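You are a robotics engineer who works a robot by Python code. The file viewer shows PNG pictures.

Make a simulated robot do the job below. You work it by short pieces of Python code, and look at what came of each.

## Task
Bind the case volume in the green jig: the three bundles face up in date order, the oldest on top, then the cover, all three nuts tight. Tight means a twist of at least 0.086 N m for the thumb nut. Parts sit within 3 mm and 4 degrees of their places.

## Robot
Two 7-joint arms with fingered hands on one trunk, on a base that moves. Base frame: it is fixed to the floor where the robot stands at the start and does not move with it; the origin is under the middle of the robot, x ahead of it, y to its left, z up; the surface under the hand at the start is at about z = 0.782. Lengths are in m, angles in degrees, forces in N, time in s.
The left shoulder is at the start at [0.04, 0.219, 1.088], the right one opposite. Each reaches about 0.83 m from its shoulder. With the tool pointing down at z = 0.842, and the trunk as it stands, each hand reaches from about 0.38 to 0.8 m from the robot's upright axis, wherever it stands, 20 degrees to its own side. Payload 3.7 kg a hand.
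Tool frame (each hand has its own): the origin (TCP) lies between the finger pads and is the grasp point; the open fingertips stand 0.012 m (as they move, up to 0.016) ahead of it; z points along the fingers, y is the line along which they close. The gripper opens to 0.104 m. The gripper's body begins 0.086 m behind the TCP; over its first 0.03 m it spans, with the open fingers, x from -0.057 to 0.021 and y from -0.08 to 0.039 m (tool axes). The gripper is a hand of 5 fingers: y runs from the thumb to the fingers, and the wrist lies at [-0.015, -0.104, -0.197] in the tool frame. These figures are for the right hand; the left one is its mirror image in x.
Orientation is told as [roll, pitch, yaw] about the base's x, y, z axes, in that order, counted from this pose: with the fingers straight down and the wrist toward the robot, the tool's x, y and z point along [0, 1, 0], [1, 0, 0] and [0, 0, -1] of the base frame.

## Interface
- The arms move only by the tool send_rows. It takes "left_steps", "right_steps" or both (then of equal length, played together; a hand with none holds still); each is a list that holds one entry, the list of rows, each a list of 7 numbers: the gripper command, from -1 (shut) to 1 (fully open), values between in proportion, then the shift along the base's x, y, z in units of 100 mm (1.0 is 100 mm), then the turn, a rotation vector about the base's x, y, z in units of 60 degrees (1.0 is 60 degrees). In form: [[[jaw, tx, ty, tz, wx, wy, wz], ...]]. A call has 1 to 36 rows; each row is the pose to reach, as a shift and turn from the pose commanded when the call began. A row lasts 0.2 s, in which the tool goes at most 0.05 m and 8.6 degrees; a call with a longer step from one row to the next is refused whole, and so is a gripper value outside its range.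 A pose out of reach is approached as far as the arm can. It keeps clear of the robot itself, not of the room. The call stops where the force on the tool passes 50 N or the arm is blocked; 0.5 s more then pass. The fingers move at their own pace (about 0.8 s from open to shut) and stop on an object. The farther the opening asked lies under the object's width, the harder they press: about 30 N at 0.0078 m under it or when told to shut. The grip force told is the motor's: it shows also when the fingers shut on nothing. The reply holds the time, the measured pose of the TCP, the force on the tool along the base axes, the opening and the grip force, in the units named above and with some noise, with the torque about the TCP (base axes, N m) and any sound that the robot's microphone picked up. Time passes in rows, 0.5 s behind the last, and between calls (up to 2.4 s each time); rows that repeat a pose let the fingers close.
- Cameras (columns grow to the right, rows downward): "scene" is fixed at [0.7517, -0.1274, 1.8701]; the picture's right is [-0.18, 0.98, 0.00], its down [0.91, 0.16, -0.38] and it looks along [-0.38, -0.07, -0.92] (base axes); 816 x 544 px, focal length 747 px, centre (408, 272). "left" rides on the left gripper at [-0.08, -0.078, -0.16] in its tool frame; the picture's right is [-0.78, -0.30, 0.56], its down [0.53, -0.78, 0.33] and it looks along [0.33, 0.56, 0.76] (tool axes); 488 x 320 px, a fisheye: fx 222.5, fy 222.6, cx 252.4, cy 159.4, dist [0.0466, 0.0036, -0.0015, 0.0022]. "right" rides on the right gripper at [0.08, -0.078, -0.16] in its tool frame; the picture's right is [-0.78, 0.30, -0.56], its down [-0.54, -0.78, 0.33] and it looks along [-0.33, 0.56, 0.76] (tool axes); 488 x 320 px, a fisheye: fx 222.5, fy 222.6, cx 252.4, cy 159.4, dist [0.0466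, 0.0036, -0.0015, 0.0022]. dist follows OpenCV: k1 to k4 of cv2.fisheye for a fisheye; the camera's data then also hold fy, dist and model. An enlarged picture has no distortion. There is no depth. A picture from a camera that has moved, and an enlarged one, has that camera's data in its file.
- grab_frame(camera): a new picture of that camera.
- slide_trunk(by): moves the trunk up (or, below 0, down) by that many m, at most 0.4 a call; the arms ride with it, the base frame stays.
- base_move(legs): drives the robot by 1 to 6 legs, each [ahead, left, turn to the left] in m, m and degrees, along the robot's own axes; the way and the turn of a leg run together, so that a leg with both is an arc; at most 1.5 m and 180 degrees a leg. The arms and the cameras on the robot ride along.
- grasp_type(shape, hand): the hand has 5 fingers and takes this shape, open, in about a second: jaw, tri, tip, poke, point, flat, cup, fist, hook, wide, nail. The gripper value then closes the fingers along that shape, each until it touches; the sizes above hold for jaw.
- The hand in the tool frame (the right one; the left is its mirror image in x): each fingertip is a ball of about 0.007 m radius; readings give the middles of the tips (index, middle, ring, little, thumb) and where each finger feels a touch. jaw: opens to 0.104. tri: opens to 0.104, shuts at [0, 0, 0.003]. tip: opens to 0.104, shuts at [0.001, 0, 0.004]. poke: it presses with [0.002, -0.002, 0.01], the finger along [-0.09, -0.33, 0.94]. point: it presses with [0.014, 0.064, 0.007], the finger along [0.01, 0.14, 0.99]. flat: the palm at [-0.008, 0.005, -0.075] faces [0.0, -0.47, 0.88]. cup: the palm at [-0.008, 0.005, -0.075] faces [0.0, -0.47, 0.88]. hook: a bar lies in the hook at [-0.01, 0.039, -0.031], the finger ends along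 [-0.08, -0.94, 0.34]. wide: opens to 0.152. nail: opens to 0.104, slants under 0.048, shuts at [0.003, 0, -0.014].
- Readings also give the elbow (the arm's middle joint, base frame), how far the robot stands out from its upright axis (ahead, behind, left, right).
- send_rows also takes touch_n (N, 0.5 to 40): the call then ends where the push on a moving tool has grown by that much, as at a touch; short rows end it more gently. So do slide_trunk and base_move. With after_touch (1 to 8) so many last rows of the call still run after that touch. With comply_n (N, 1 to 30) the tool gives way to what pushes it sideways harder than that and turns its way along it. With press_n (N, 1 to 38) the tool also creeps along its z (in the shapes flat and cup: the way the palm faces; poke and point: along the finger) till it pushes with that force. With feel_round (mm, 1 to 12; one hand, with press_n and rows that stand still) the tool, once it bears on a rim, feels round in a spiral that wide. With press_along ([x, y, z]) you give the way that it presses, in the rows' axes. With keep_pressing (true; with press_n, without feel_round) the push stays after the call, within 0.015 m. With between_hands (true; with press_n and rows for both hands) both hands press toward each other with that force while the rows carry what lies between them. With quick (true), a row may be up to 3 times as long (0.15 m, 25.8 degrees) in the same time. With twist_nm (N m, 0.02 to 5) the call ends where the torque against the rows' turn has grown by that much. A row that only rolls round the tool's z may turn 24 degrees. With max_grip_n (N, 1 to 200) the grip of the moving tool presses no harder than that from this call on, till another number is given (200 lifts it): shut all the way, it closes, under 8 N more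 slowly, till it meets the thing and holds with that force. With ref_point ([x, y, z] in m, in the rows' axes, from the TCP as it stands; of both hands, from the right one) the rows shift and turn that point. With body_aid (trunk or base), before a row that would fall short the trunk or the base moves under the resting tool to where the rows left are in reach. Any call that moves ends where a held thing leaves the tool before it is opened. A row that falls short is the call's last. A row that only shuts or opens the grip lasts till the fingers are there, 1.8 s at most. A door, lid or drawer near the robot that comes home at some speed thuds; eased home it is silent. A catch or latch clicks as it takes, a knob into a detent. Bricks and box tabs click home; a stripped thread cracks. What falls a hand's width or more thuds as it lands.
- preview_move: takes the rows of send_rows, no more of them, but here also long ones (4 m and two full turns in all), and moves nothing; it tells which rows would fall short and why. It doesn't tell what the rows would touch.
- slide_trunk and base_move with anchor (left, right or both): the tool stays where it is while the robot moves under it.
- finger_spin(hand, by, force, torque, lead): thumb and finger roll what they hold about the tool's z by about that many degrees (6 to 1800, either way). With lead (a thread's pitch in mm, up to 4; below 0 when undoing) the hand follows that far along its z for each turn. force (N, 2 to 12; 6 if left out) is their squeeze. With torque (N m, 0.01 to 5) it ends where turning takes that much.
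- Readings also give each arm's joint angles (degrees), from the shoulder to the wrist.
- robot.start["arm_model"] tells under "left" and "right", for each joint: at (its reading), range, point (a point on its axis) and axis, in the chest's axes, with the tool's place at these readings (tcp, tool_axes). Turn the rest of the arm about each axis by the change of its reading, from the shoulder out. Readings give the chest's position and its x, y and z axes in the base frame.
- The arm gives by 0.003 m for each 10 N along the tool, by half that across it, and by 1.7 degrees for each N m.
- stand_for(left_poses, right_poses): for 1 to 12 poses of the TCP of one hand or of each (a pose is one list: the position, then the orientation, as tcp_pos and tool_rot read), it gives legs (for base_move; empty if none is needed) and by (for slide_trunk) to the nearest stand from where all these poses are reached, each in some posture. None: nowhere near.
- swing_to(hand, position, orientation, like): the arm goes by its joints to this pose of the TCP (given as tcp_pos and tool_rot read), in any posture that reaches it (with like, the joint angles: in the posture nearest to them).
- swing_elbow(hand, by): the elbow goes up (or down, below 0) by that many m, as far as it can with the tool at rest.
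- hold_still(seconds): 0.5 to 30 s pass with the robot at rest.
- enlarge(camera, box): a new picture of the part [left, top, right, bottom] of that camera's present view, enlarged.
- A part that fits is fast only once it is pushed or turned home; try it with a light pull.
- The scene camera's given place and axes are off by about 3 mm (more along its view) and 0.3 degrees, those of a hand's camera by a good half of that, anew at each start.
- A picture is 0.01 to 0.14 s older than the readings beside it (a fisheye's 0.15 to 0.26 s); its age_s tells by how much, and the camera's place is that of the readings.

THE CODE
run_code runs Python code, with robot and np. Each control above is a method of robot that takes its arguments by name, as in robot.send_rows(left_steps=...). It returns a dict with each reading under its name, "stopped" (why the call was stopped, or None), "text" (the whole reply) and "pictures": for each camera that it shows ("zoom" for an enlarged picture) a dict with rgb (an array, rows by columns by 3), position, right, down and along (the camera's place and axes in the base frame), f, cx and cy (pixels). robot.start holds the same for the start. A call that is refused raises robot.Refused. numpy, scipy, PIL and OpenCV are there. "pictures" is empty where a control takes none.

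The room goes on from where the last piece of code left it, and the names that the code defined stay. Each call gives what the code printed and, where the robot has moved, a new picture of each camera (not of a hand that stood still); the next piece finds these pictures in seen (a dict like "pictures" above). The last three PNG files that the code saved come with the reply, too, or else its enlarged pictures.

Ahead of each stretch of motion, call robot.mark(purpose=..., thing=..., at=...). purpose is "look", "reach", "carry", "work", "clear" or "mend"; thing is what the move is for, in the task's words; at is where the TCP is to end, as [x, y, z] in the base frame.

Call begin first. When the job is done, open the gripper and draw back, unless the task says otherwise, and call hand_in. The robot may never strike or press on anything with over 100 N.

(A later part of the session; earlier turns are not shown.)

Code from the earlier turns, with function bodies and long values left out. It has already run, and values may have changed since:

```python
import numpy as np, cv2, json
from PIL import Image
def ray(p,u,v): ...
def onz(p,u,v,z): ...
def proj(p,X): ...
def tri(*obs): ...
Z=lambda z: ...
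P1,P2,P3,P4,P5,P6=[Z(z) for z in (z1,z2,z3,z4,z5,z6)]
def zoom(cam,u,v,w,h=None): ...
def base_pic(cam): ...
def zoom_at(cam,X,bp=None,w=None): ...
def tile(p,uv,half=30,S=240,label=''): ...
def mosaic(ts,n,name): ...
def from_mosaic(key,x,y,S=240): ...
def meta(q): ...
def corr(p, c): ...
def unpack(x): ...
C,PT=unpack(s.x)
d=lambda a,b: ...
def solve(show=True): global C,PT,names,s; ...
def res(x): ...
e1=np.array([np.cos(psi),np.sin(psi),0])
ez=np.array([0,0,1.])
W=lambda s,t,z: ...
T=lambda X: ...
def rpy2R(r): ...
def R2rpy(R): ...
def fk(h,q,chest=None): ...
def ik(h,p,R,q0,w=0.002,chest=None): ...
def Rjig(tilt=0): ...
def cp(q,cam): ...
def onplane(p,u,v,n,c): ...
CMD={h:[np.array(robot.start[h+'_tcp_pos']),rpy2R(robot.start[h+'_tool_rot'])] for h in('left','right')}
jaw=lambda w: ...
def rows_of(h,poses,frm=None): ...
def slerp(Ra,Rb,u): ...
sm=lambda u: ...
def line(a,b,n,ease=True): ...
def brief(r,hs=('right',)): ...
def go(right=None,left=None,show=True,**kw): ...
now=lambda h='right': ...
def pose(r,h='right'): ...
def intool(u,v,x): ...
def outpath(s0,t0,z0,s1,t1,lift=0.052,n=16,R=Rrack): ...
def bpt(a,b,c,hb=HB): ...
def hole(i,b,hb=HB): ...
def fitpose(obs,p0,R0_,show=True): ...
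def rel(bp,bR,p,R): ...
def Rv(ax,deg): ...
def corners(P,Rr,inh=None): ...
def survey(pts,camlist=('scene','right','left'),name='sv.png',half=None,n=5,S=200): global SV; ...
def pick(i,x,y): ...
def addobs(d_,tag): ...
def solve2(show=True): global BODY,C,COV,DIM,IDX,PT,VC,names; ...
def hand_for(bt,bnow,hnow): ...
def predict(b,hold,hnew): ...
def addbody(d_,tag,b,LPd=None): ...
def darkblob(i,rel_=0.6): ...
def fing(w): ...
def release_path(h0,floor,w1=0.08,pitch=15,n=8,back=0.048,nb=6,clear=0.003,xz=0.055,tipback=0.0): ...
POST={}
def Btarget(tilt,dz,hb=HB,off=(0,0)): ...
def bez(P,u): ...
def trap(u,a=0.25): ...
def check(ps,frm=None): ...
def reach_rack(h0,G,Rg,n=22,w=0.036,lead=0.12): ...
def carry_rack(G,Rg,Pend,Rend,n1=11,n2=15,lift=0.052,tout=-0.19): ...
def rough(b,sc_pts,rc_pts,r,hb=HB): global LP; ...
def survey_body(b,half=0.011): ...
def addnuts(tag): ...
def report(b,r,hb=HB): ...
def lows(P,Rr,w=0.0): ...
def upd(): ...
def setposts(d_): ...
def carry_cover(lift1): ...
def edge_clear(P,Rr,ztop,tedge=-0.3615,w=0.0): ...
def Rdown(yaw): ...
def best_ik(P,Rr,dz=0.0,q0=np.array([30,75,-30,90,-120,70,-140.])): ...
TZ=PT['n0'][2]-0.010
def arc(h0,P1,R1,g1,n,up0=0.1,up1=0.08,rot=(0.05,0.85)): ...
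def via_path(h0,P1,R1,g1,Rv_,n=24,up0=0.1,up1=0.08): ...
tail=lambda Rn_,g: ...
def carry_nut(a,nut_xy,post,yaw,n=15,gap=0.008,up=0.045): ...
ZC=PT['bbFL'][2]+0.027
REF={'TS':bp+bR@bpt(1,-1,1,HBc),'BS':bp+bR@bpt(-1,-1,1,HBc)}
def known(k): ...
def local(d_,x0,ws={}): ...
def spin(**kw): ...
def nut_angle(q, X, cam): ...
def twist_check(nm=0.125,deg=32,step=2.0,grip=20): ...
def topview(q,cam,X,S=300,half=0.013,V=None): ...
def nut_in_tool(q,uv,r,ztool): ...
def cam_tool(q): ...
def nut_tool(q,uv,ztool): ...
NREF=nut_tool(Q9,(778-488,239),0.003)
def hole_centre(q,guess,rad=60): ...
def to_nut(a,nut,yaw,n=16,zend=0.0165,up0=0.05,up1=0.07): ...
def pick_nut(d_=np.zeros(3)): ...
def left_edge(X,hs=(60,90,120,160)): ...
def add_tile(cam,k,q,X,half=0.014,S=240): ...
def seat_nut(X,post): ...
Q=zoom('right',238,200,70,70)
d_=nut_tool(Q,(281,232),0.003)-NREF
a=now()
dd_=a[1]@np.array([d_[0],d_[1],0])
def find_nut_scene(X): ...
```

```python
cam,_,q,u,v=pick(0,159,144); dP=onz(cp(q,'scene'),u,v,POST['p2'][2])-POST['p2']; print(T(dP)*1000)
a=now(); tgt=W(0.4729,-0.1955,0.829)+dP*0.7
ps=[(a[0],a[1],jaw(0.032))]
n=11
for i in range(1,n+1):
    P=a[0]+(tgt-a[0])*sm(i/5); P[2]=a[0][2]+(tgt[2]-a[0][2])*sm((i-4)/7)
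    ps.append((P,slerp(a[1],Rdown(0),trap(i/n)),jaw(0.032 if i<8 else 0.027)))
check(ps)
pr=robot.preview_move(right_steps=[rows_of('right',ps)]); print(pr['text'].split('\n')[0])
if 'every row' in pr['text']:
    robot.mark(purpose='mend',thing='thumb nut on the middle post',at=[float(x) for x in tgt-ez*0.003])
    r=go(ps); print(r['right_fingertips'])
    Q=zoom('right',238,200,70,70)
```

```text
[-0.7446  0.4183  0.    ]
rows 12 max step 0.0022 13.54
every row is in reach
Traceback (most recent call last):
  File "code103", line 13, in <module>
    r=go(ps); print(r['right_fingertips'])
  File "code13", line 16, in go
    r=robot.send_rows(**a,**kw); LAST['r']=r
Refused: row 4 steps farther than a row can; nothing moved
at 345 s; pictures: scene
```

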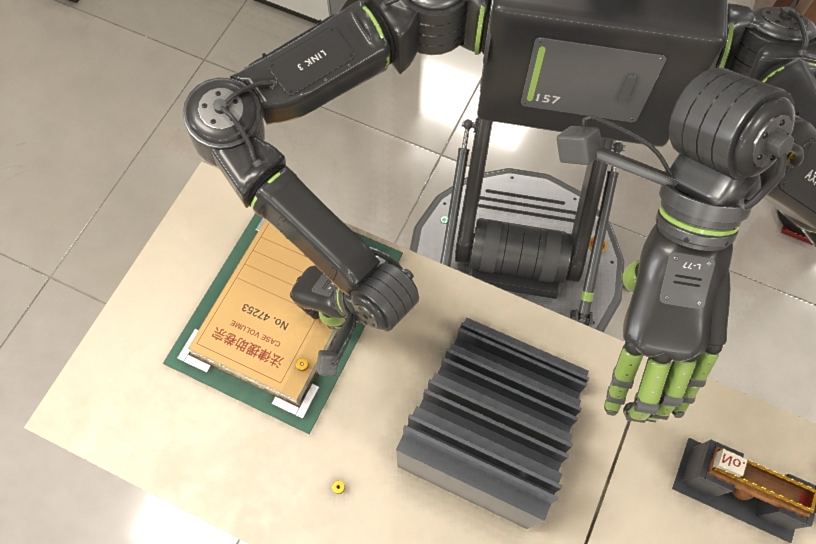

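```python
ps=[(a[0],a[1],jaw(0.032))]
n=17
for i in range(1,n+1):
    P=a[0]+(tgt-a[0])*sm(i/7); P[2]=a[0][2]+(tgt[2]-a[0][2])*sm((i-7)/10)
    ps.append((P,slerp(a[1],Rdown(0),trap(i/n,0.2)),jaw(0.032 if i<13 else 0.027)))
check(ps)
r=go(ps); print(r['right_fingertips'])
Q=zoom('right',238,200,70,70)
```

```text
rows 18 max step 0.0015 8.21
t 353.9 stopped: None
right tcp(s,t,z) [ 0.4725 -0.195   0.8287] rot [-0.2, 0.1, -0.2] F(s,t,z) [ 0.1 -0.5 -0.6] M [0.01  0.003 0.   ] open 0.0251 grip 0.1
   q [101.8, 80.9, -119.1, 131.1, -134.9, 56.0, -114.1] elbow [0.1107, -0.5275, 1.1028]
   > right joints allow a turn about the tool's z of: [320.0, -30.0]
[[0.0, 0.0219, 0.0043], [-0.0089, -0.0038, -0.0464], [-0.0242, -0.0072, -0.055], [-0.0356, -0.0083, -0.0618], [0.0002, -0.0204, 0.003]]
at 354 s; pictures: scene, right, 792_zoom.png
```

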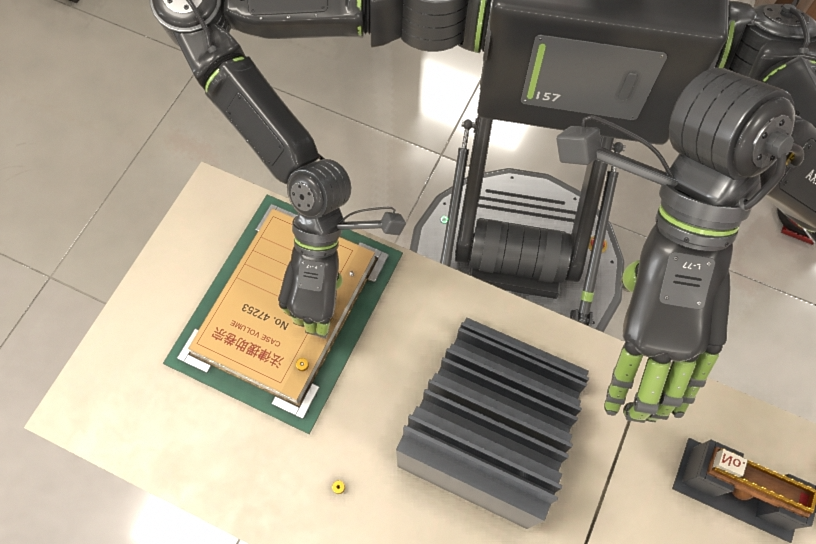

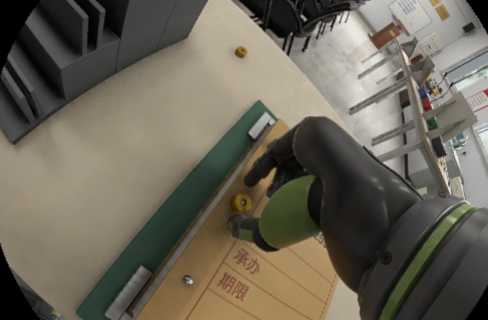

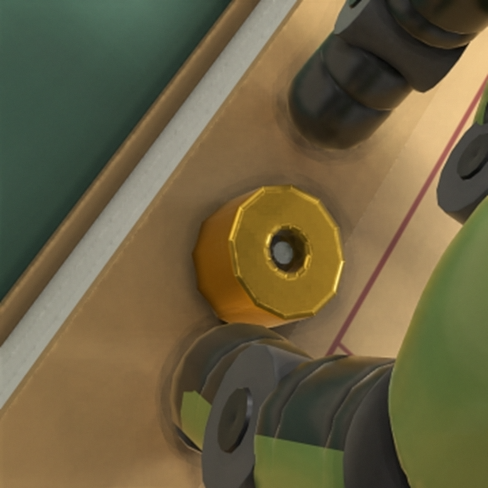

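```python
print([(nut_tool(Q,(288,251),z)-NREF)*1000 for z in (0.004,0.0055)])
d_=nut_tool(Q,(288,251),0.005)-NREF
a=now(); dd_=a[1]@np.array([d_[0],d_[1],0]); z0_=r['right_tcp_pos'][2]
ps=[(a[0]+dd_-ez*k/1000,a[1],jaw(0.023)) for k in (0.8,1.6,2.4,3.2,4.0,4.8,5.6,6.4)]
r=go(ps,touch_n=2.2); print(r['right_fingertips'],(z0_-r['right_tcp_pos'][2])*1000)
Q=zoom('right',238,200,70,70)
```

```text
[array([-0.798, -1.14 ,  1.   ]), array([-1.524 , -0.4462,  2.5   ])]
t 355.9 stopped: None
right tcp(s,t,z) [ 0.4728 -0.1965  0.8267] rot [-0.1, -0.2, -0.1] F(s,t,z) [ 1.2 -1.8  6. ] M [0.015 0.138 0.   ] open 0.0233 grip 0.1
   q [101.2, 81.2, -119.1, 130.7, -135.4, 55.0, -114.4] elbow [0.1082, -0.5299, 1.1028]
   > right joints allow a turn about the tool's z of: [320.0, -30.0]
[[-0.0001, 0.0188, 0.0043], [-0.0083, -0.0035, -0.0474], [-0.0242, -0.0072, -0.055], [-0.0371, -0.0083, -0.0623], [-0.0007, -0.0192, 0.0039]] 2.0000000000000018
at 356 s; pictures: scene, 795_zoom.png
```

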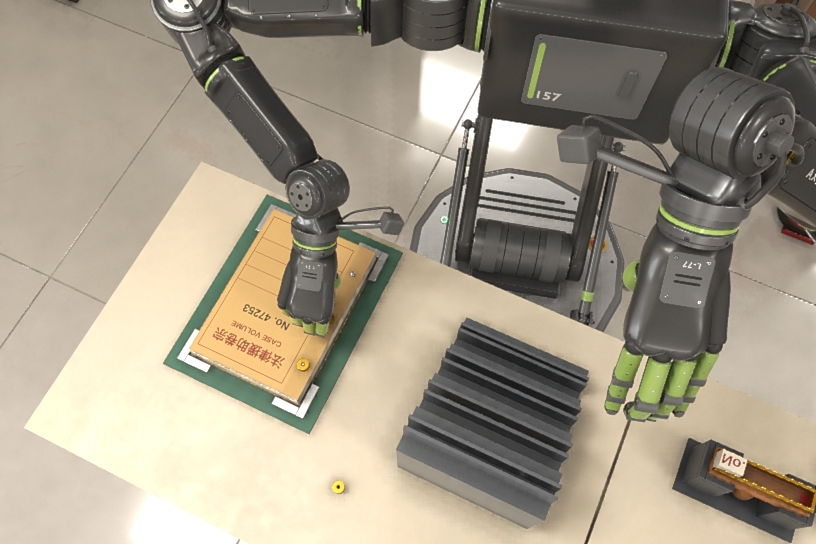

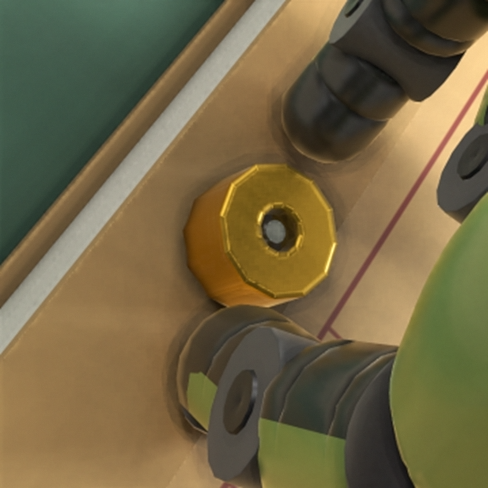

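```python
d_=nut_tool(Q,(279,231),0.0015)-NREF; print(d_*1000)
a=now(); dd_=a[1]@np.array([d_[0],d_[1],0])
ps=[(a[0]+ez*0.0032,a[1],a[2]),(a[0]+ez*0.0036,a[1],a[2]),(a[0]+ez*0.0036+dd_,a[1],a[2]),(a[0]+ez*0.0036+dd_,a[1],a[2]),(a[0]+ez*0.0036+dd_,a[1],a[2])]
r=go(ps); print(r['right_fingertips'])
Q=zoom('right',238,200,70,70)
```

```text
[ 2.5923 -0.5389 -1.5   ]
t 357.1 stopped: None
right tcp(s,t,z) [ 0.4703 -0.1949  0.8261] rot [-0.1, -0.1, -0.1] F(s,t,z) [ 0.4 -1.5  3.5] M [-0.038 -0.093 -0.09 ] open 0.023 grip 0.0
   q [101.1, 81.0, -118.9, 131.5, -135.8, 55.7, -113.6] elbow [0.1091, -0.5306, 1.1035]
   > left_mean force: [-0.43, -0.45, -0.23]
   > right_mean force: [-0.11, -1.09, 2.1]
   > right joints allow a turn about the tool's z of: [320.0, -30.0]
[[-0.0001, 0.0188, 0.0043], [-0.0095, -0.0035, -0.0462], [-0.0242, -0.0072, -0.055], [-0.0371, -0.0083, -0.0623], [-0.0007, -0.0192, 0.0039]]
at 357 s; pictures: scene, right, 798_zoom.png
```

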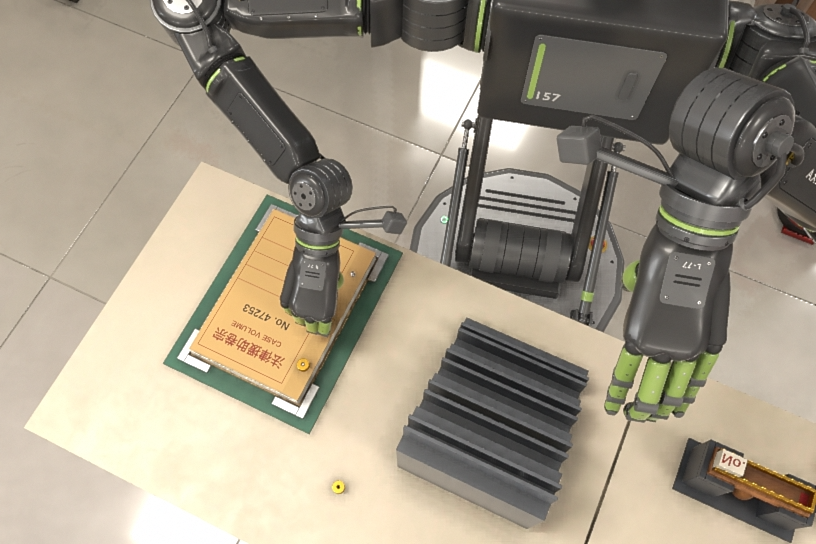

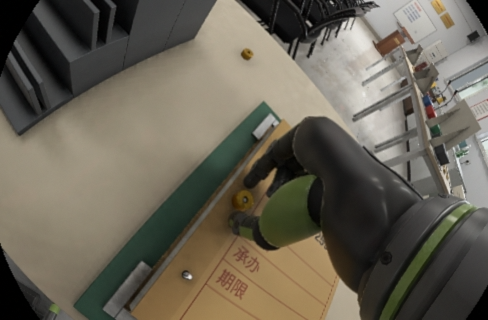

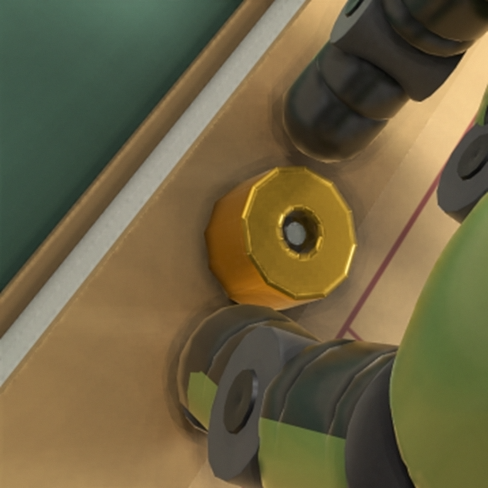

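```python
print((nut_tool(Q,(299,233),0.0018)-NREF)*1000)
robot.mark(purpose='work',thing='thumb nut on the middle post',at=[float(x) for x in CMD['right'][0]])
r=spin(by=360,force=12,torque=0.14,lead=0.8)
Q10=zoom('right',238,200,70,70); Q11=zoom_at('scene',POST['p1'])
Xn=POST['p1']+ez*0.0015
Image.fromarray(np.hstack([topview(Q,'right',Xn),topview(Q10,'right',Xn),topview(Q11,'scene',Xn)])).save('cmp.png')
Image.fromarray(Q11['rgb']).save('q11.png'); Image.fromarray(Q10['rgb']).save('q10.png')
```

```text
[-0.3531  0.8196 -1.2   ]
t 371.5 stopped: the twist at the wrist rose to the torque asked for
right tcp(s,t,z) [ 0.4634 -0.1741  0.8246] rot [0.4, 0.3, 0.6] F(s,t,z) [-3.4  0.3 18.8] M [-0.06   0.305 -0.07 ] open 0.0153 grip 0.1
   q [99.7, 77.9, -118.2, 132.5, -136.9, 57.0, -109.7] elbow [0.1239, -0.5256, 1.1016]
   > left_mean force: [0.1, 0.01, -0.14]
   > right_mean force: [-1.16, 1.71, 10.11]
   > fingers rolled: 42.0
   > strokes: 2
   > stopped: the twist at the wrist rose to the torque asked for
[[0.0016, 0.0138, 0.004], [-0.0095, -0.0035, -0.0462], [-0.0242, -0.0072, -0.055], [-0.037, -0.0079, -0.062], [-0.0002, -0.0156, 0.0027]]
at 372 s; pictures: scene, right, cmp.png, q11.png, q10.png
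```

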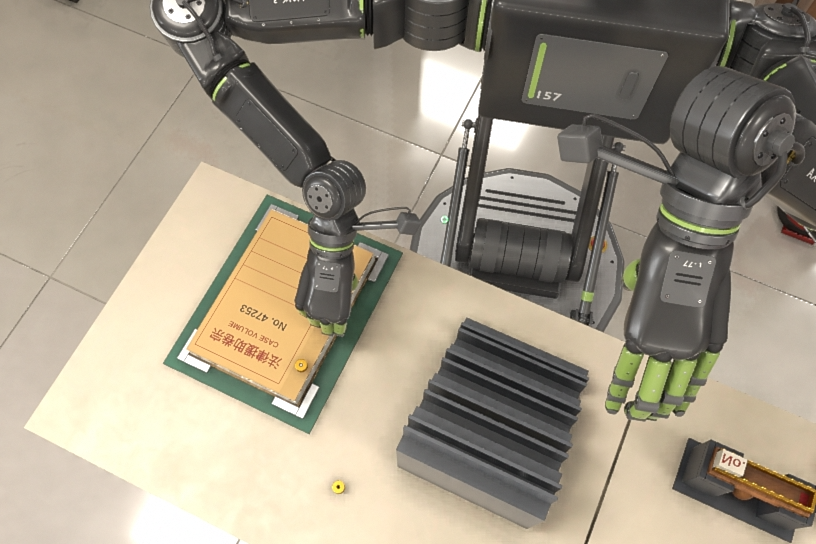

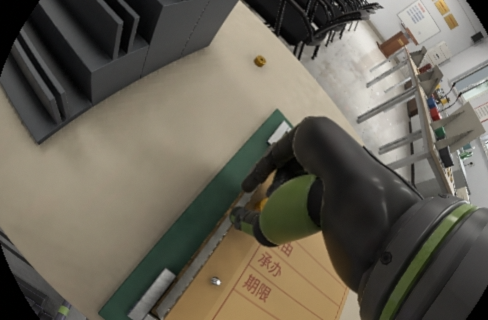

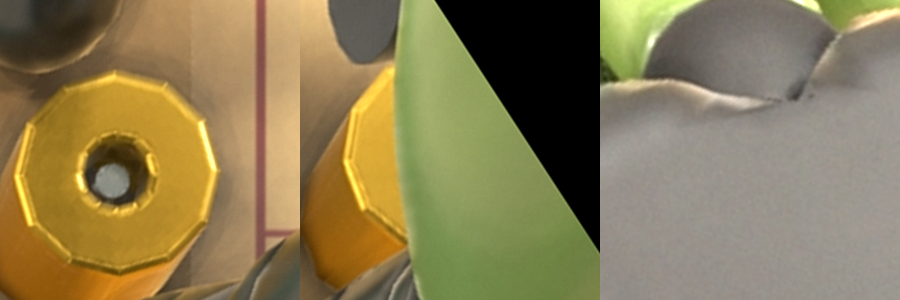

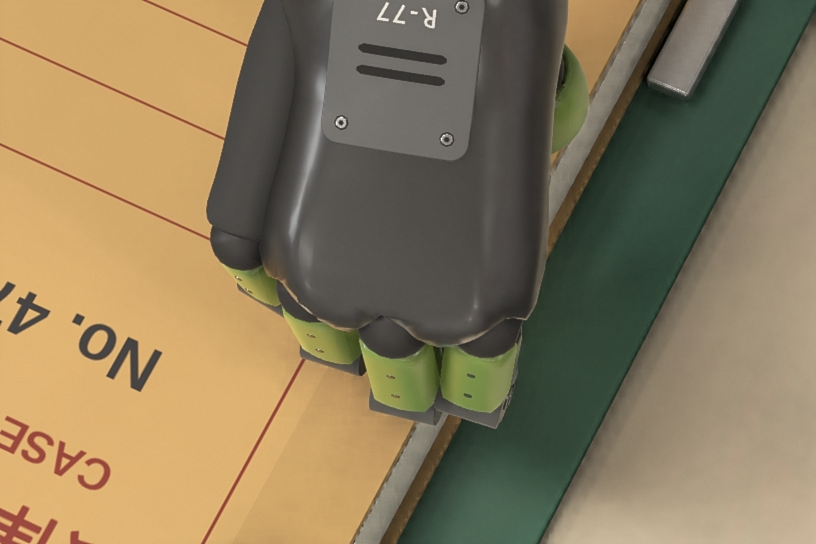

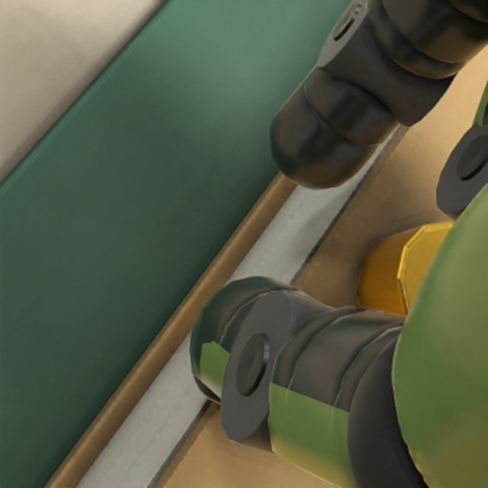

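```python
p,R=pose(r); sc=cp(seen['scene'],'scene')
for uv in ((407,223),(419,215),(418,234),(397,230)):
    print(uv,(onz(sc,*uv,p[2]+0.17)-p)@R)
a=now()
robot.mark(purpose='clear',thing='thumb nut on the middle post',at=[float(x) for x in a[0]+ez*0.02])
r=go([(a[0]+ez*k/1000,a[1],jaw(0.021)) for k in (5,12,20)])
Q2=zoom('scene',300,320,260,240)
```

```text
(407, 223) [ 0.0822 -0.0871 -0.169 ]
(419, 215) [ 0.0958 -0.1013 -0.1688]
(418, 234) [ 0.099  -0.0737 -0.1689]
(397, 230) [ 0.071  -0.0748 -0.1691]
t 373.3 stopped: None
right tcp(s,t,z) [ 0.4624 -0.1764  0.8392] rot [0.5, 0.2, 0.6] F(s,t,z) [-0.5  0.2 -0.9] M [-0.002 -0.032  0.   ] open 0.021 grip 0.1
   q [101.4, 79.0, -116.6, 133.6, -133.8, 58.7, -111.8] elbow [0.1164, -0.5267, 1.1047]
   > right joints allow a turn about the tool's z of: [310.0, -30.0]
at 373 s; pictures: scene, right, 806_zoom.png
```

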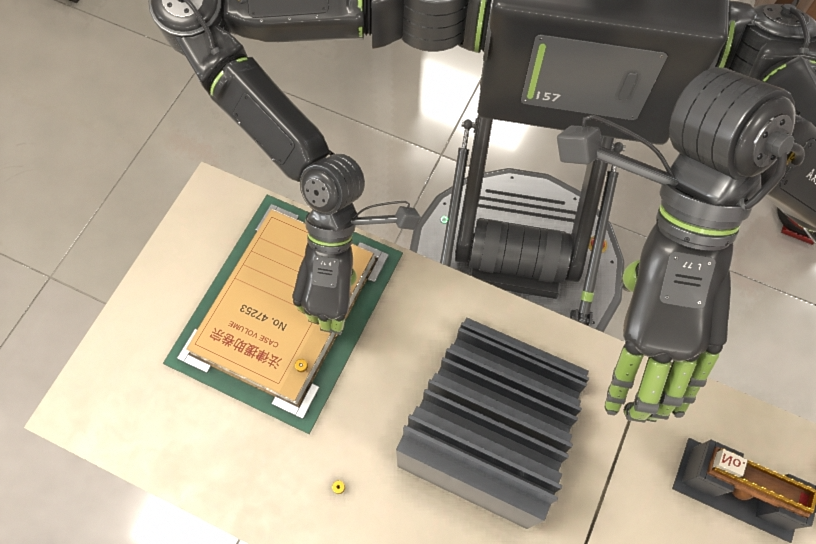

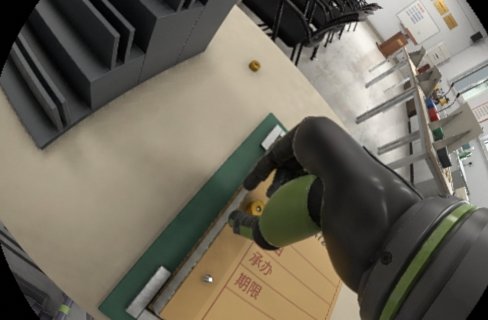

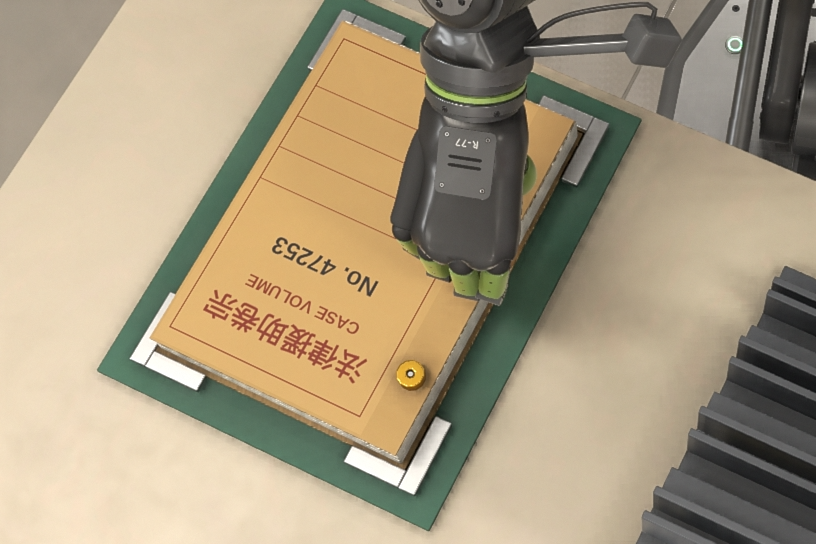

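```python
s2_=cp(P2,'scene')
for uv,z in (((210,312),0.963),((201,331),0.963),((187,374),0.923),((188,406),0.781)): print(T(onz(s2_,*uv,z)))
camc=[np.array([x,y,z]) for x in(0.065,0.10) for y in(-0.102,-0.07) for z in(-0.185,-0.15)]
a=now(); P1_=PT['n2'].copy(); P1_[2]=TZ+0.0165; ps=[]; n=16
for i in range(1,n+1):
    u=i/n
    ps.append((bez([a[0],a[0]+ez*0.02+e1*0.03,P1_+ez*0.085,P1_],trap(u,0.3)),slerp(a[1],Rdown(17),sm(u/0.55)),a[2]+(jaw(0.032)-a[2])*sm(u/0.5)))
check(ps); print([(T(P).round(3).tolist(),round(max(T(P+Rr@c)[1] for c in camc),3)) for P,Rr,g in ps])
pr=robot.preview_move(right_steps=[rows_of('right',ps+[(P1_-ez*0.006,Rdown(17),0)])]); print(pr['text'].split('\n')[0])
```

```text
[ 0.5823 -0.0109  0.963 ]
[ 0.5959 -0.0109  0.963 ]
[ 0.6188 -0.0107  0.923 ]
[ 0.6193 -0.0116  0.781 ]
rows 16 max step 0.0303 2.78
[([0.464, -0.174, 0.845], np.float64(-0.098)), ([0.467, -0.174, 0.847], np.float64(-0.1)), ([0.474, -0.172, 0.85], np.float64(-0.102)), ([0.486, -0.168, 0.853], np.float64(-0.103)), ([0.506, -0.16, 0.857], np.float64(-0.1)), ([0.53, -0.15, 0.86], np.float64(-0.094)), ([0.556, -0.137, 0.861], np.float64(-0.086)), ([0.584, -0.124, 0.86], np.float64(-0.075)), ([0.61, -0.111, 0.857], np.float64(-0.063)), ([0.634, -0.099, 0.851], np.float64(-0.051)), ([0.655, -0.088, 0.841], np.float64(-0.04)), ([0.67, -0.08, 0.828], np.float64(-0.032)), ([0.677, -0.076, 0.816], np.float64(-0.028)), ([0.68, -0.075, 0.806], np.float64(-0.027)), ([0.681, -0.074, 0.799], np.float64(-0.026)), ([0.681, -0.074, 0.797], np.float64(-0.026))]
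every row is in reach
at 373 s; pictures: scene
```

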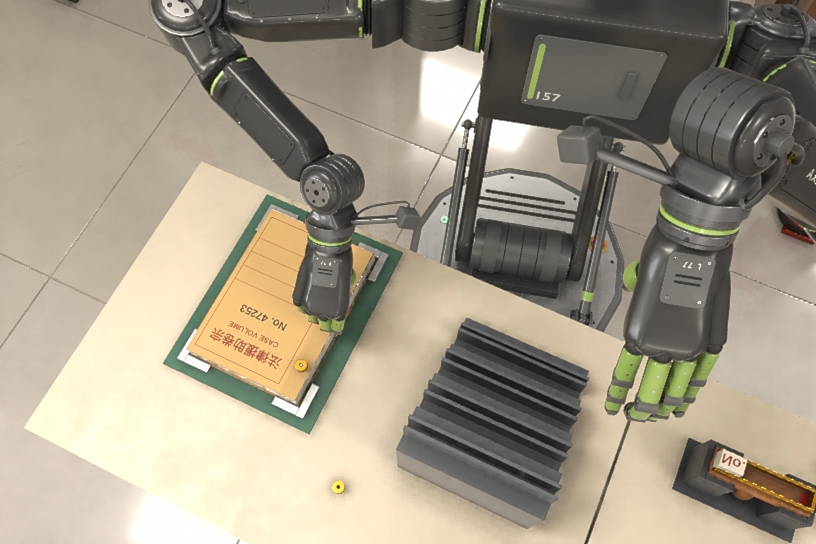

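```python
robot.mark(purpose='reach',thing='third thumb nut',at=[float(x) for x in P1_-ez*0.004])
r=go(ps); print(r['right_fingertips'])
Q=zoom('right',238,200,70,70)
survey([('p0',POST['p0']),('p1',POST['p1']),('p2',POST['p2']),('TS',REF['TS']),('BS',REF['BS'])],camlist=('scene',),n=5,S=240,half=0.012)
Image.fromarray(Q['rgb']).save('q.png')
```

```text
t 377.0 stopped: None
right tcp(s,t,z) [ 0.6823 -0.0751  0.792 ] rot [0.1, -0.5, 17.2] F(s,t,z) [-0.7 -0.2  0. ] M [ 0.014  0.066 -0.01 ] open 0.0331 grip 0.0
   q [90.7, 40.6, -112.6, 71.9, -96.5, 33.1, -158.0] elbow [0.2941, -0.4113, 1.0909]
   > right_touch: [-, -, -, -, [0.0035, -0.0268, 0.012]]
   > right joints allow a turn about the tool's z of: [110.0, 0.0]
[[-0.0008, 0.0228, 0.0044], [-0.0095, -0.0035, -0.0462], [-0.0242, -0.0072, -0.055], [-0.037, -0.0079, -0.062], [0.0008, -0.0242, 0.0036]]
at 377 s; pictures: scene, right, sv.png, q.png
```

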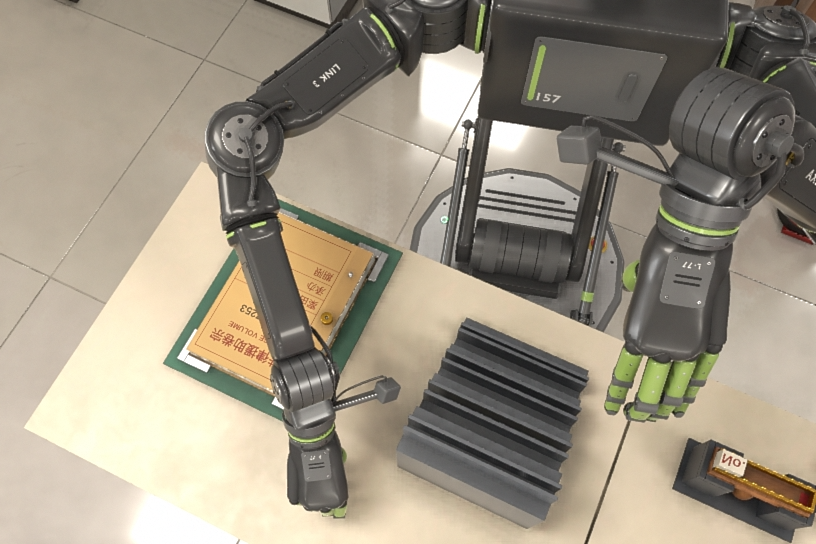

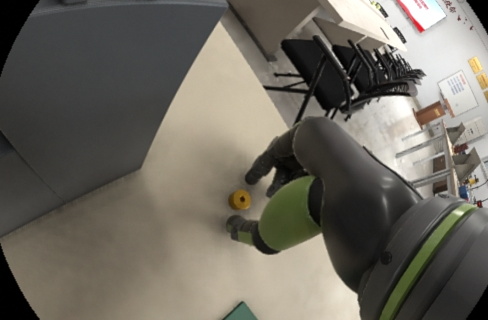

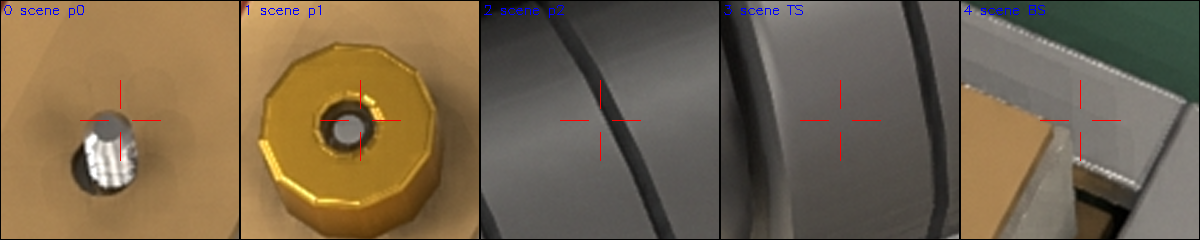

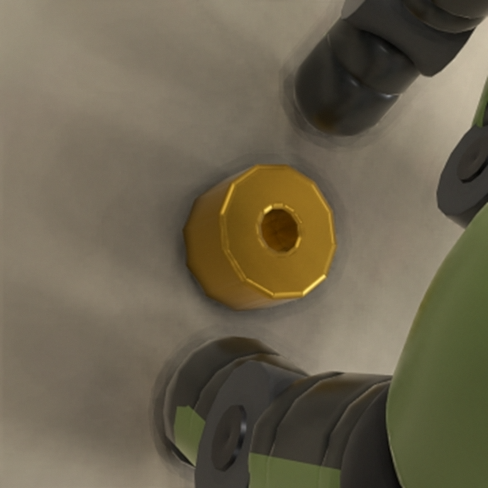

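```python
setposts({0:(108,127),1:(347,128)})
cam,_,q,u,v=pick(4,1051,124); REF['BS']=onz(cp(q,'scene'),u,v,ZC); REF['k1']=POST['p1']+ez*0.0015
CMD['right'][0]=np.array(r['right_tcp_pos'])
d_=nut_tool(Q,(279,231),0.002)-NREF; print(d_*1000)
a=now(); dd_=a[1]@np.array([d_[0],d_[1],0])+ez*0.0002
r=go([(a[0]+dd_,a[1],jaw(0.027)),(a[0]+dd_,a[1],jaw(0.024)),(a[0]+dd_,a[1],-1.0),(a[0]+dd_,a[1],-1.0)],max_grip_n=9); print(r['right_fingertips'])
Q=zoom('right',238,200,70,70)
```

```text
p0 [ 1.1303 -0.8177  0.    ]
p1 [ 1.1967 -1.111   0.    ]
[ 2.3571 -0.3022 -1.    ]
t 379.0 stopped: None
right tcp(s,t,z) [ 0.6813 -0.0748  0.7925] rot [0.1, -0.5, 17.2] F(s,t,z) [ 0.  -0.1  0.1] M [-0.015  0.017 -0.01 ] open 0.0181 grip 3.6
   q [90.8, 40.5, -112.7, 72.3, -97.0, 33.2, -157.3] elbow [0.2941, -0.4113, 1.0909]
   > left_mean force: [0.28, -0.16, 0.15]
   > right_mean force: [-0.11, 0.04, -0.01]
   > right_touch: [[0.0009, 0.0089, 0.0029], -, -, -, [0.0018, -0.0094, 0.0026]]
   > right joints allow a turn about the tool's z of: [110.0, 0.0]
[[-0.0005, 0.0141, 0.0039], [-0.009, -0.004, -0.0554], [-0.0247, -0.0057, -0.062], [-0.0358, -0.0071, -0.0685], [-0.0003, -0.0157, 0.0017]]
at 379 s; pictures: scene, right, 820_zoom.png
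```

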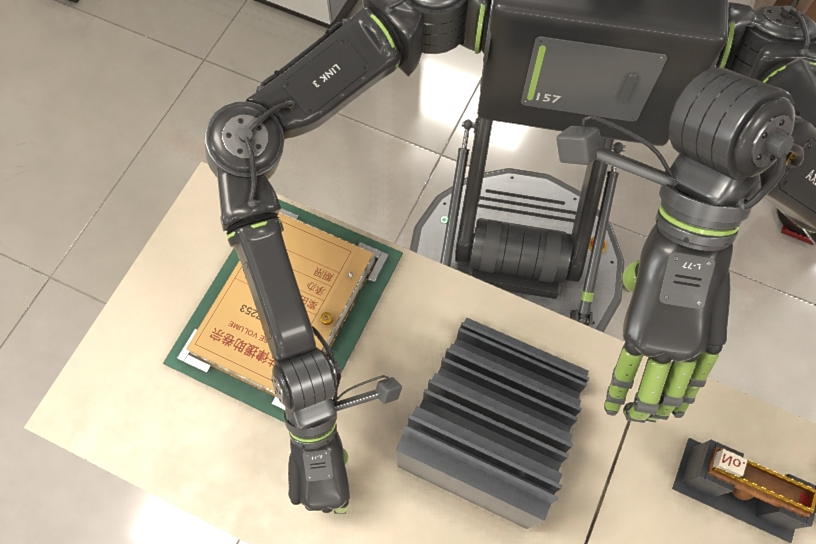

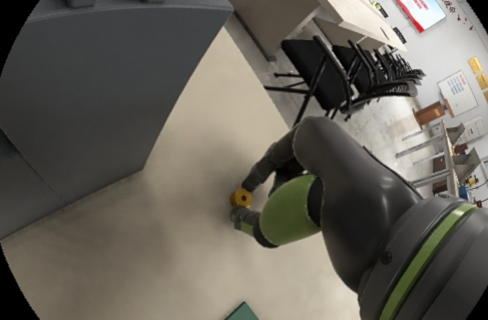

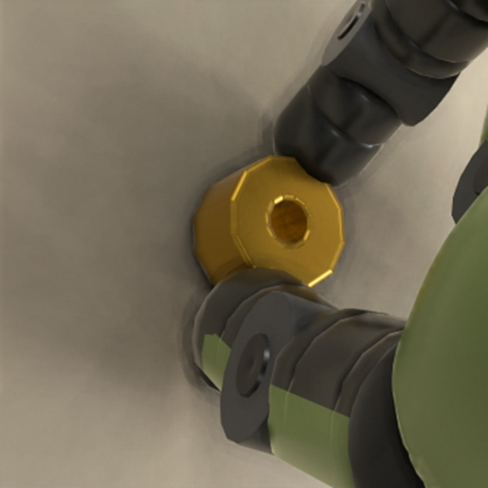

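```python
DZ=0.09
a=now(); zg=a[0][2]
nutw=a[0]+a[1]@np.array([0.0007,0.0005,0])
P1_=a[0]+np.array([*(POST['p0']-PT['n2'])[:2],0]); P1_[2]=zg+(POST['p0'][2]-TZ)+0.007
a1=(a[0]+ez*DZ,a[1],-1.0); n=15; ps=[]
for i in range(1,n+1):
    u=i/n
    ps.append((bez([a1[0],a1[0]+(P1_-a1[0])*0.3*np.array([1,1,0]),P1_+ez*0.04,P1_],trap(u,0.3)),slerp(a[1],Rdown(15),sm(u)),-1.0))
check(ps,a1); print([T(q[0]).round(3).tolist() for q in ps])
tailp=[(P1_-ez*0.017,Rdown(y),-1) for y in(15,25,5,-15)]+[(POST['p1']+ez*0.02,Rdown(5),-1),(POST['p1'],Rdown(5),-1),(POST['p1'],Rdown(-35),-1),(POST['p2'],Rdown(-5),-1),(POST['p2'],Rdown(-45),-1)]
print(robot.preview_move(right_steps=[rows_of('right',[(P-ez*DZ,Rr,g) for P,Rr,g in ps+tailp])])['text'].split('\n')[0])
```

```text
rows 15 max step 0.0395 0.2
[[0.678, -0.074, 0.882], [0.669, -0.078, 0.882], [0.653, -0.085, 0.882], [0.629, -0.096, 0.882], [0.595, -0.11, 0.881], [0.559, -0.125, 0.88], [0.523, -0.141, 0.878], [0.488, -0.156, 0.876], [0.456, -0.169, 0.872], [0.429, -0.181, 0.866], [0.41, -0.189, 0.859], [0.399, -0.194, 0.853], [0.395, -0.195, 0.847], [0.394, -0.196, 0.843], [0.394, -0.196, 0.842]]
right hand would fall short: row 19 (row 19: joint 5 at its end (1 is at the shoulder); short by 0.001 m and 6.0 degrees; another posture of the arm reaches the last pose; with body_aid the robot looks for a place from which the rows are in reach)
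at 379 s; pictures: scene
```

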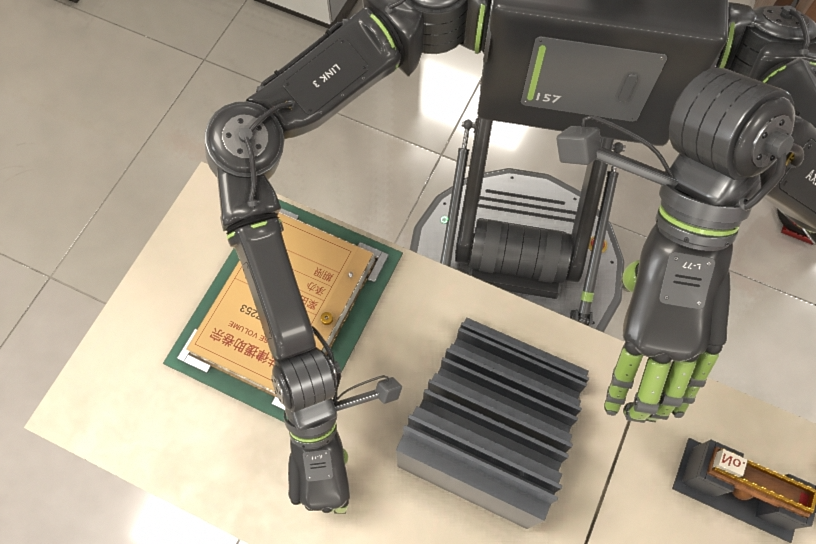

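```python
robot.mark(purpose='carry',thing='third thumb nut',at=[float(x) for x in P1_-ez*0.012])
r=robot.slide_trunk(by=DZ); brief(r); print(r['chest position'],r['right_fingertips'])
dz=r['right_tcp_pos'][2]-zg; print(dz)
if r['stopped'] is None and r['right_gripper_force']>5 and r['right_opening']>0.01:
    CMD['right'][0]=CMD['right'][0]+ez*DZ
    ps=[(P,slerp(a[1],Rdown(22),sm((i+1)/n)),g) for i,(P,Rr,g) in enumerate(ps)]
    r=go(ps+[ps[-1]]*2); print(r['right_fingertips'])
    NUT=POST['p0']+ez*0.017
    survey([('nut',NUT),('k1',REF['k1']),('BS',REF['BS']),('p2',POST['p2']),('TS',REF['TS'])],n=5,S=240,half=0.014)
    Q=zoom('right',238,200,70,70); Image.fromarray(Q['rgb']).save('q.png')
```

```text
t 380.6 stopped: None
right tcp(s,t,z) [ 0.6819 -0.073   0.8805] rot [0.1, -0.5, 17.2] F(s,t,z) [-0.6 -0.5 -1.1] M [ 0.005  0.022 -0.01 ] open 0.0183 grip 3.6
   q [91.0, 40.3, -113.6, 72.3, -96.8, 32.6, -157.0] elbow [0.2963, -0.4107, 1.1868]
   > right_touch: [[0.0012, 0.009, 0.0032], -, -, -, [0.0016, -0.0096, 0.0011]]
[0.0042, -0.0026, 1.1886] [[-0.0001, 0.0144, 0.0029], [-0.0088, -0.0031, -0.0551], [-0.0253, -0.0053, -0.0632], [-0.0358, -0.0058, -0.0678], [-0.0003, -0.0157, 0.0017]]
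0.08829999999999993
at 381 s; pictures: scene, right, left
```

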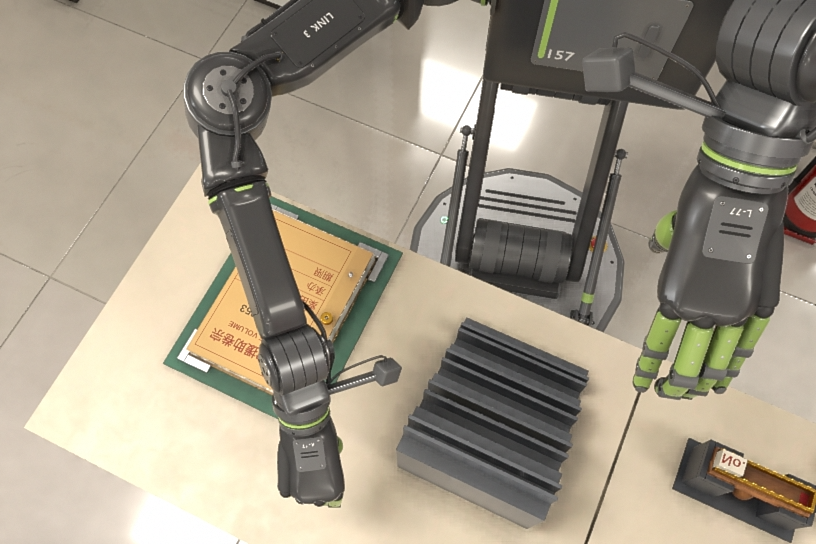

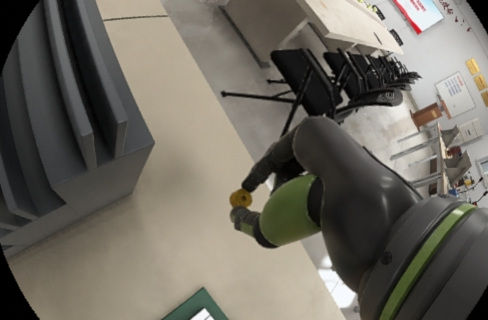

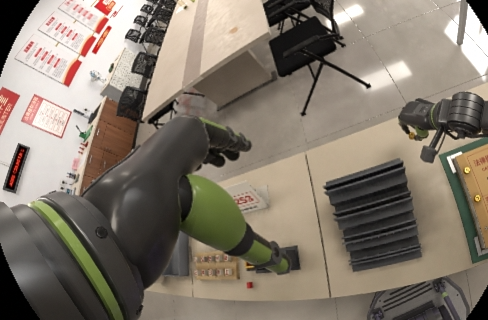

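```python
Qb=zoom('right',238,200,70,70)
Image.fromarray(np.hstack([Q['rgb'],Qb['rgb']])).save('cmp.png')
```

```text
at 381 s; pictures: cmp.png
```

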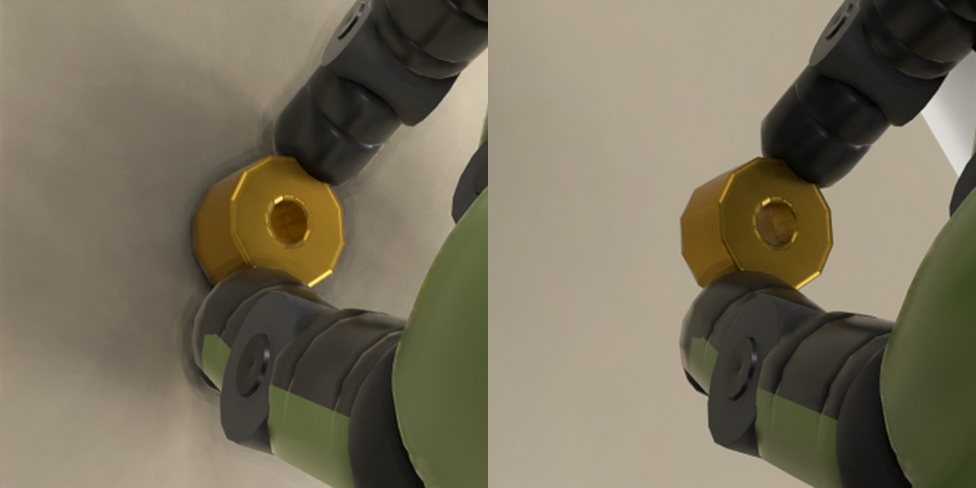

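```python
CMD['right'][0]=CMD['right'][0]+ez*DZ
ps=[(P,slerp(a[1],Rdown(22),sm((i+1)/n)),g) for i,(P,Rr,g) in enumerate(ps)]
r=go(ps+[ps[-1]]*2); print(r['right_fingertips'])
NUT=POST['p0']+ez*0.017
survey([('nut',NUT),('k1',REF['k1']),('BS',REF['BS']),('p2',POST['p2']),('TS',REF['TS'])],n=5,S=240,half=0.014)
Q=zoom('right',238,200,70,70); Image.fromarray(Q['rgb']).save('q.png')
```

```text
t 384.1 stopped: None
right tcp(s,t,z) [ 0.3935 -0.1963  0.8426] rot [0.3, -0.2, 22.1] F(s,t,z) [ 0.  -0.4  0.4] M [-0.01  -0.003  0.03 ] open 0.0151 grip 4.0
   q [82.9, 88.8, -119.9, 134.0, -149.0, 34.9, -129.2] elbow [0.0623, -0.5334, 1.1761]
   > left_mean force: [-0.06, -0.29, -0.36]
   > right_mean force: [-0.13, -0.41, -0.13]
   > right_touch: [[0.0005, 0.01, 0.0047], -, -, -, [0.0017, -0.0082, 0.0023]]
   > right joints allow a turn about the tool's z of: [20.0, -10.0]
[[0.001, 0.0153, 0.0043], [-0.0091, -0.0037, -0.0559], [-0.0249, -0.0047, -0.063], [-0.0358, -0.0058, -0.0678], [0.0002, -0.0137, 0.0028]]
at 384 s; pictures: scene, right, sv.png, q.png
```

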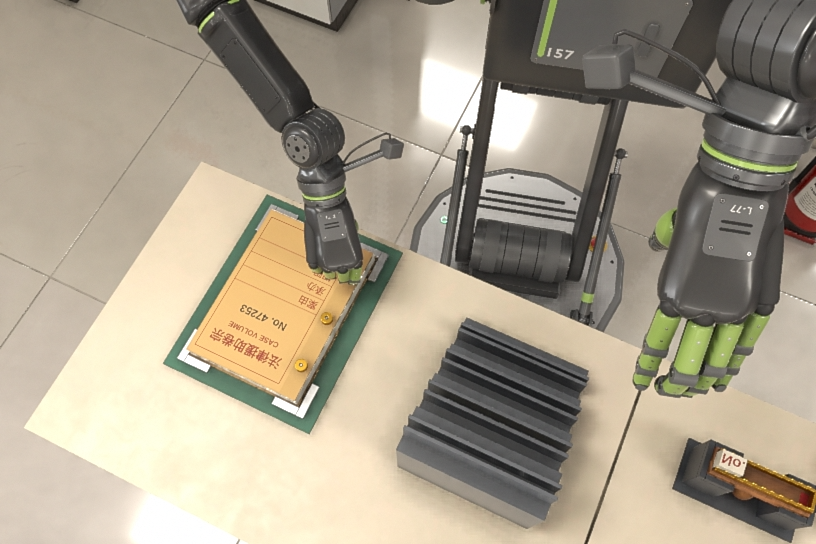

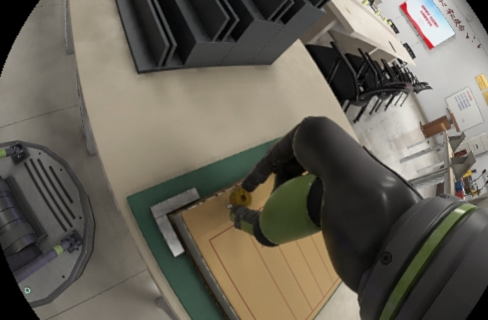

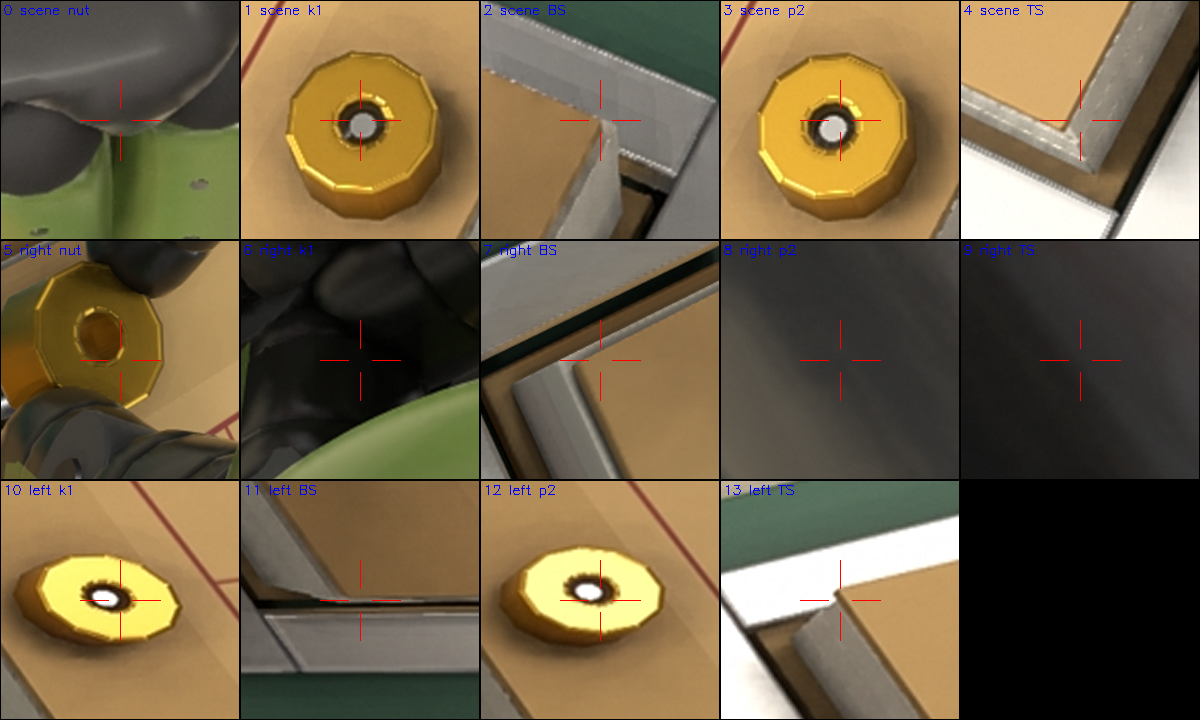

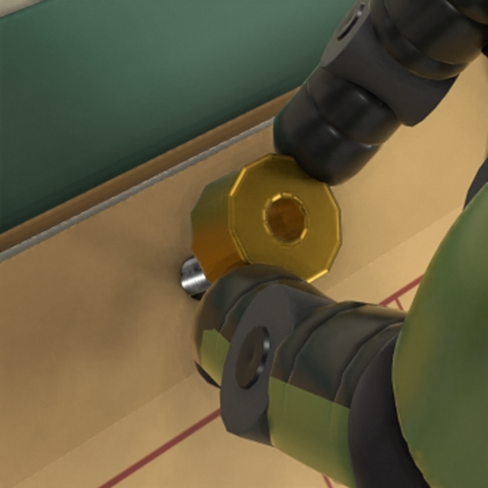

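```python
setposts({3:(833,129)})
cam,_,q,u,v=pick(4,1066,131); REF['TS']=onz(cp(q,'scene'),u,v,ZC)
bl=cp(base_pic('left'),'left'); print(proj(bl,NUT))
Ql=left_edge(NUT)
REF['foot']=POST['p0'].copy(); REF['foot'][2]=ZC
REF['foot']=REF['foot']+W(-0.0002,-0.0009,0)
qf=zoom_at('right',REF['foot'],w=36)
t1=add_tile('left','nut',Ql,NUT,half=0.02,S=480); t2=add_tile('right','foot',qf,REF['foot'],half=0.01,S=480)
qc=cp(qf,'right'); cam,k,q,uv,hf,S=SV[-1]
th=np.linspace(0,2*np.pi,40)
c=(proj(qc,REF['foot']+0.0035*np.stack([np.cos(th),np.sin(th),0*th],1))-uv)*S/(2*hf)+S/2
cv2.polylines(t2,[c.astype(np.int32)],True,(0,255,255),1)
mosaic([t1,t2],2,'lt.png')
```

```text
p2 [ 1.2793 -0.9681  0.    ]
[[489.5271 227.2175]]
60 1031.5 [329.9337 241.9033]
at 384 s; pictures: lt.png
```

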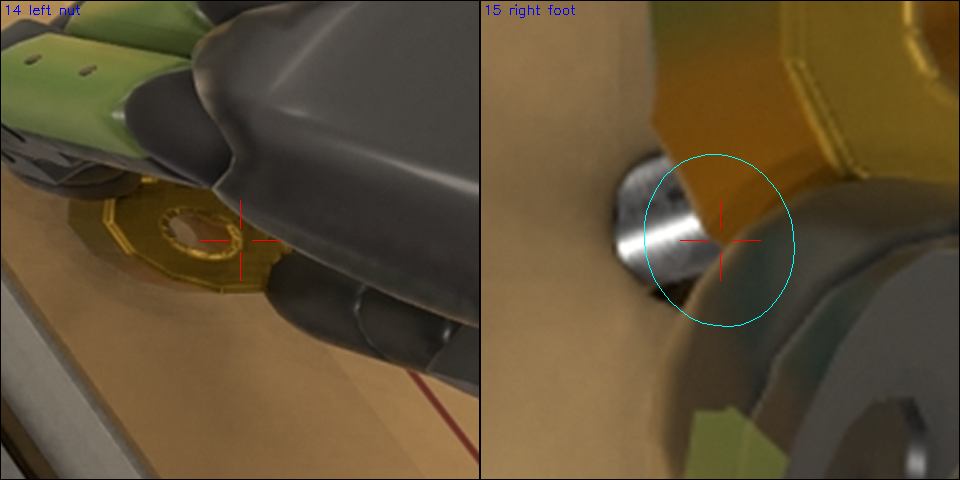

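```python
X=local({5:(100,336),7:(574,366),15:(689,226),10:(108,597),12:(588,592),13:(838,590),11:(349,597),14:(200,232)},NUT,{('left','BS'):0.0005,('left','TS'):0.0005})
print('nut top minus post top mm',T(X-POST['p0'])*1000)
p,R=pose(r); print('nut top in tool',(X-p)@R, nut_tool(Q,(286,218),0.002))
```

```text
right nut 0.14;   right BS 0.63;   right foot 0.61;   left k1 0.27;   left p2 0.02;   left TS 0.78;   left BS 0.33;   left nut 0.14;
sd mm [0.3098 0.2826 0.6708]
nut top minus post top mm [ 0.595   2.3397 16.9597]
nut top in tool [0.0006 0.0019 0.0021] [0.0028 0.0002 0.002 ]
at 384 s; pictures: none, as the robot has not moved
```

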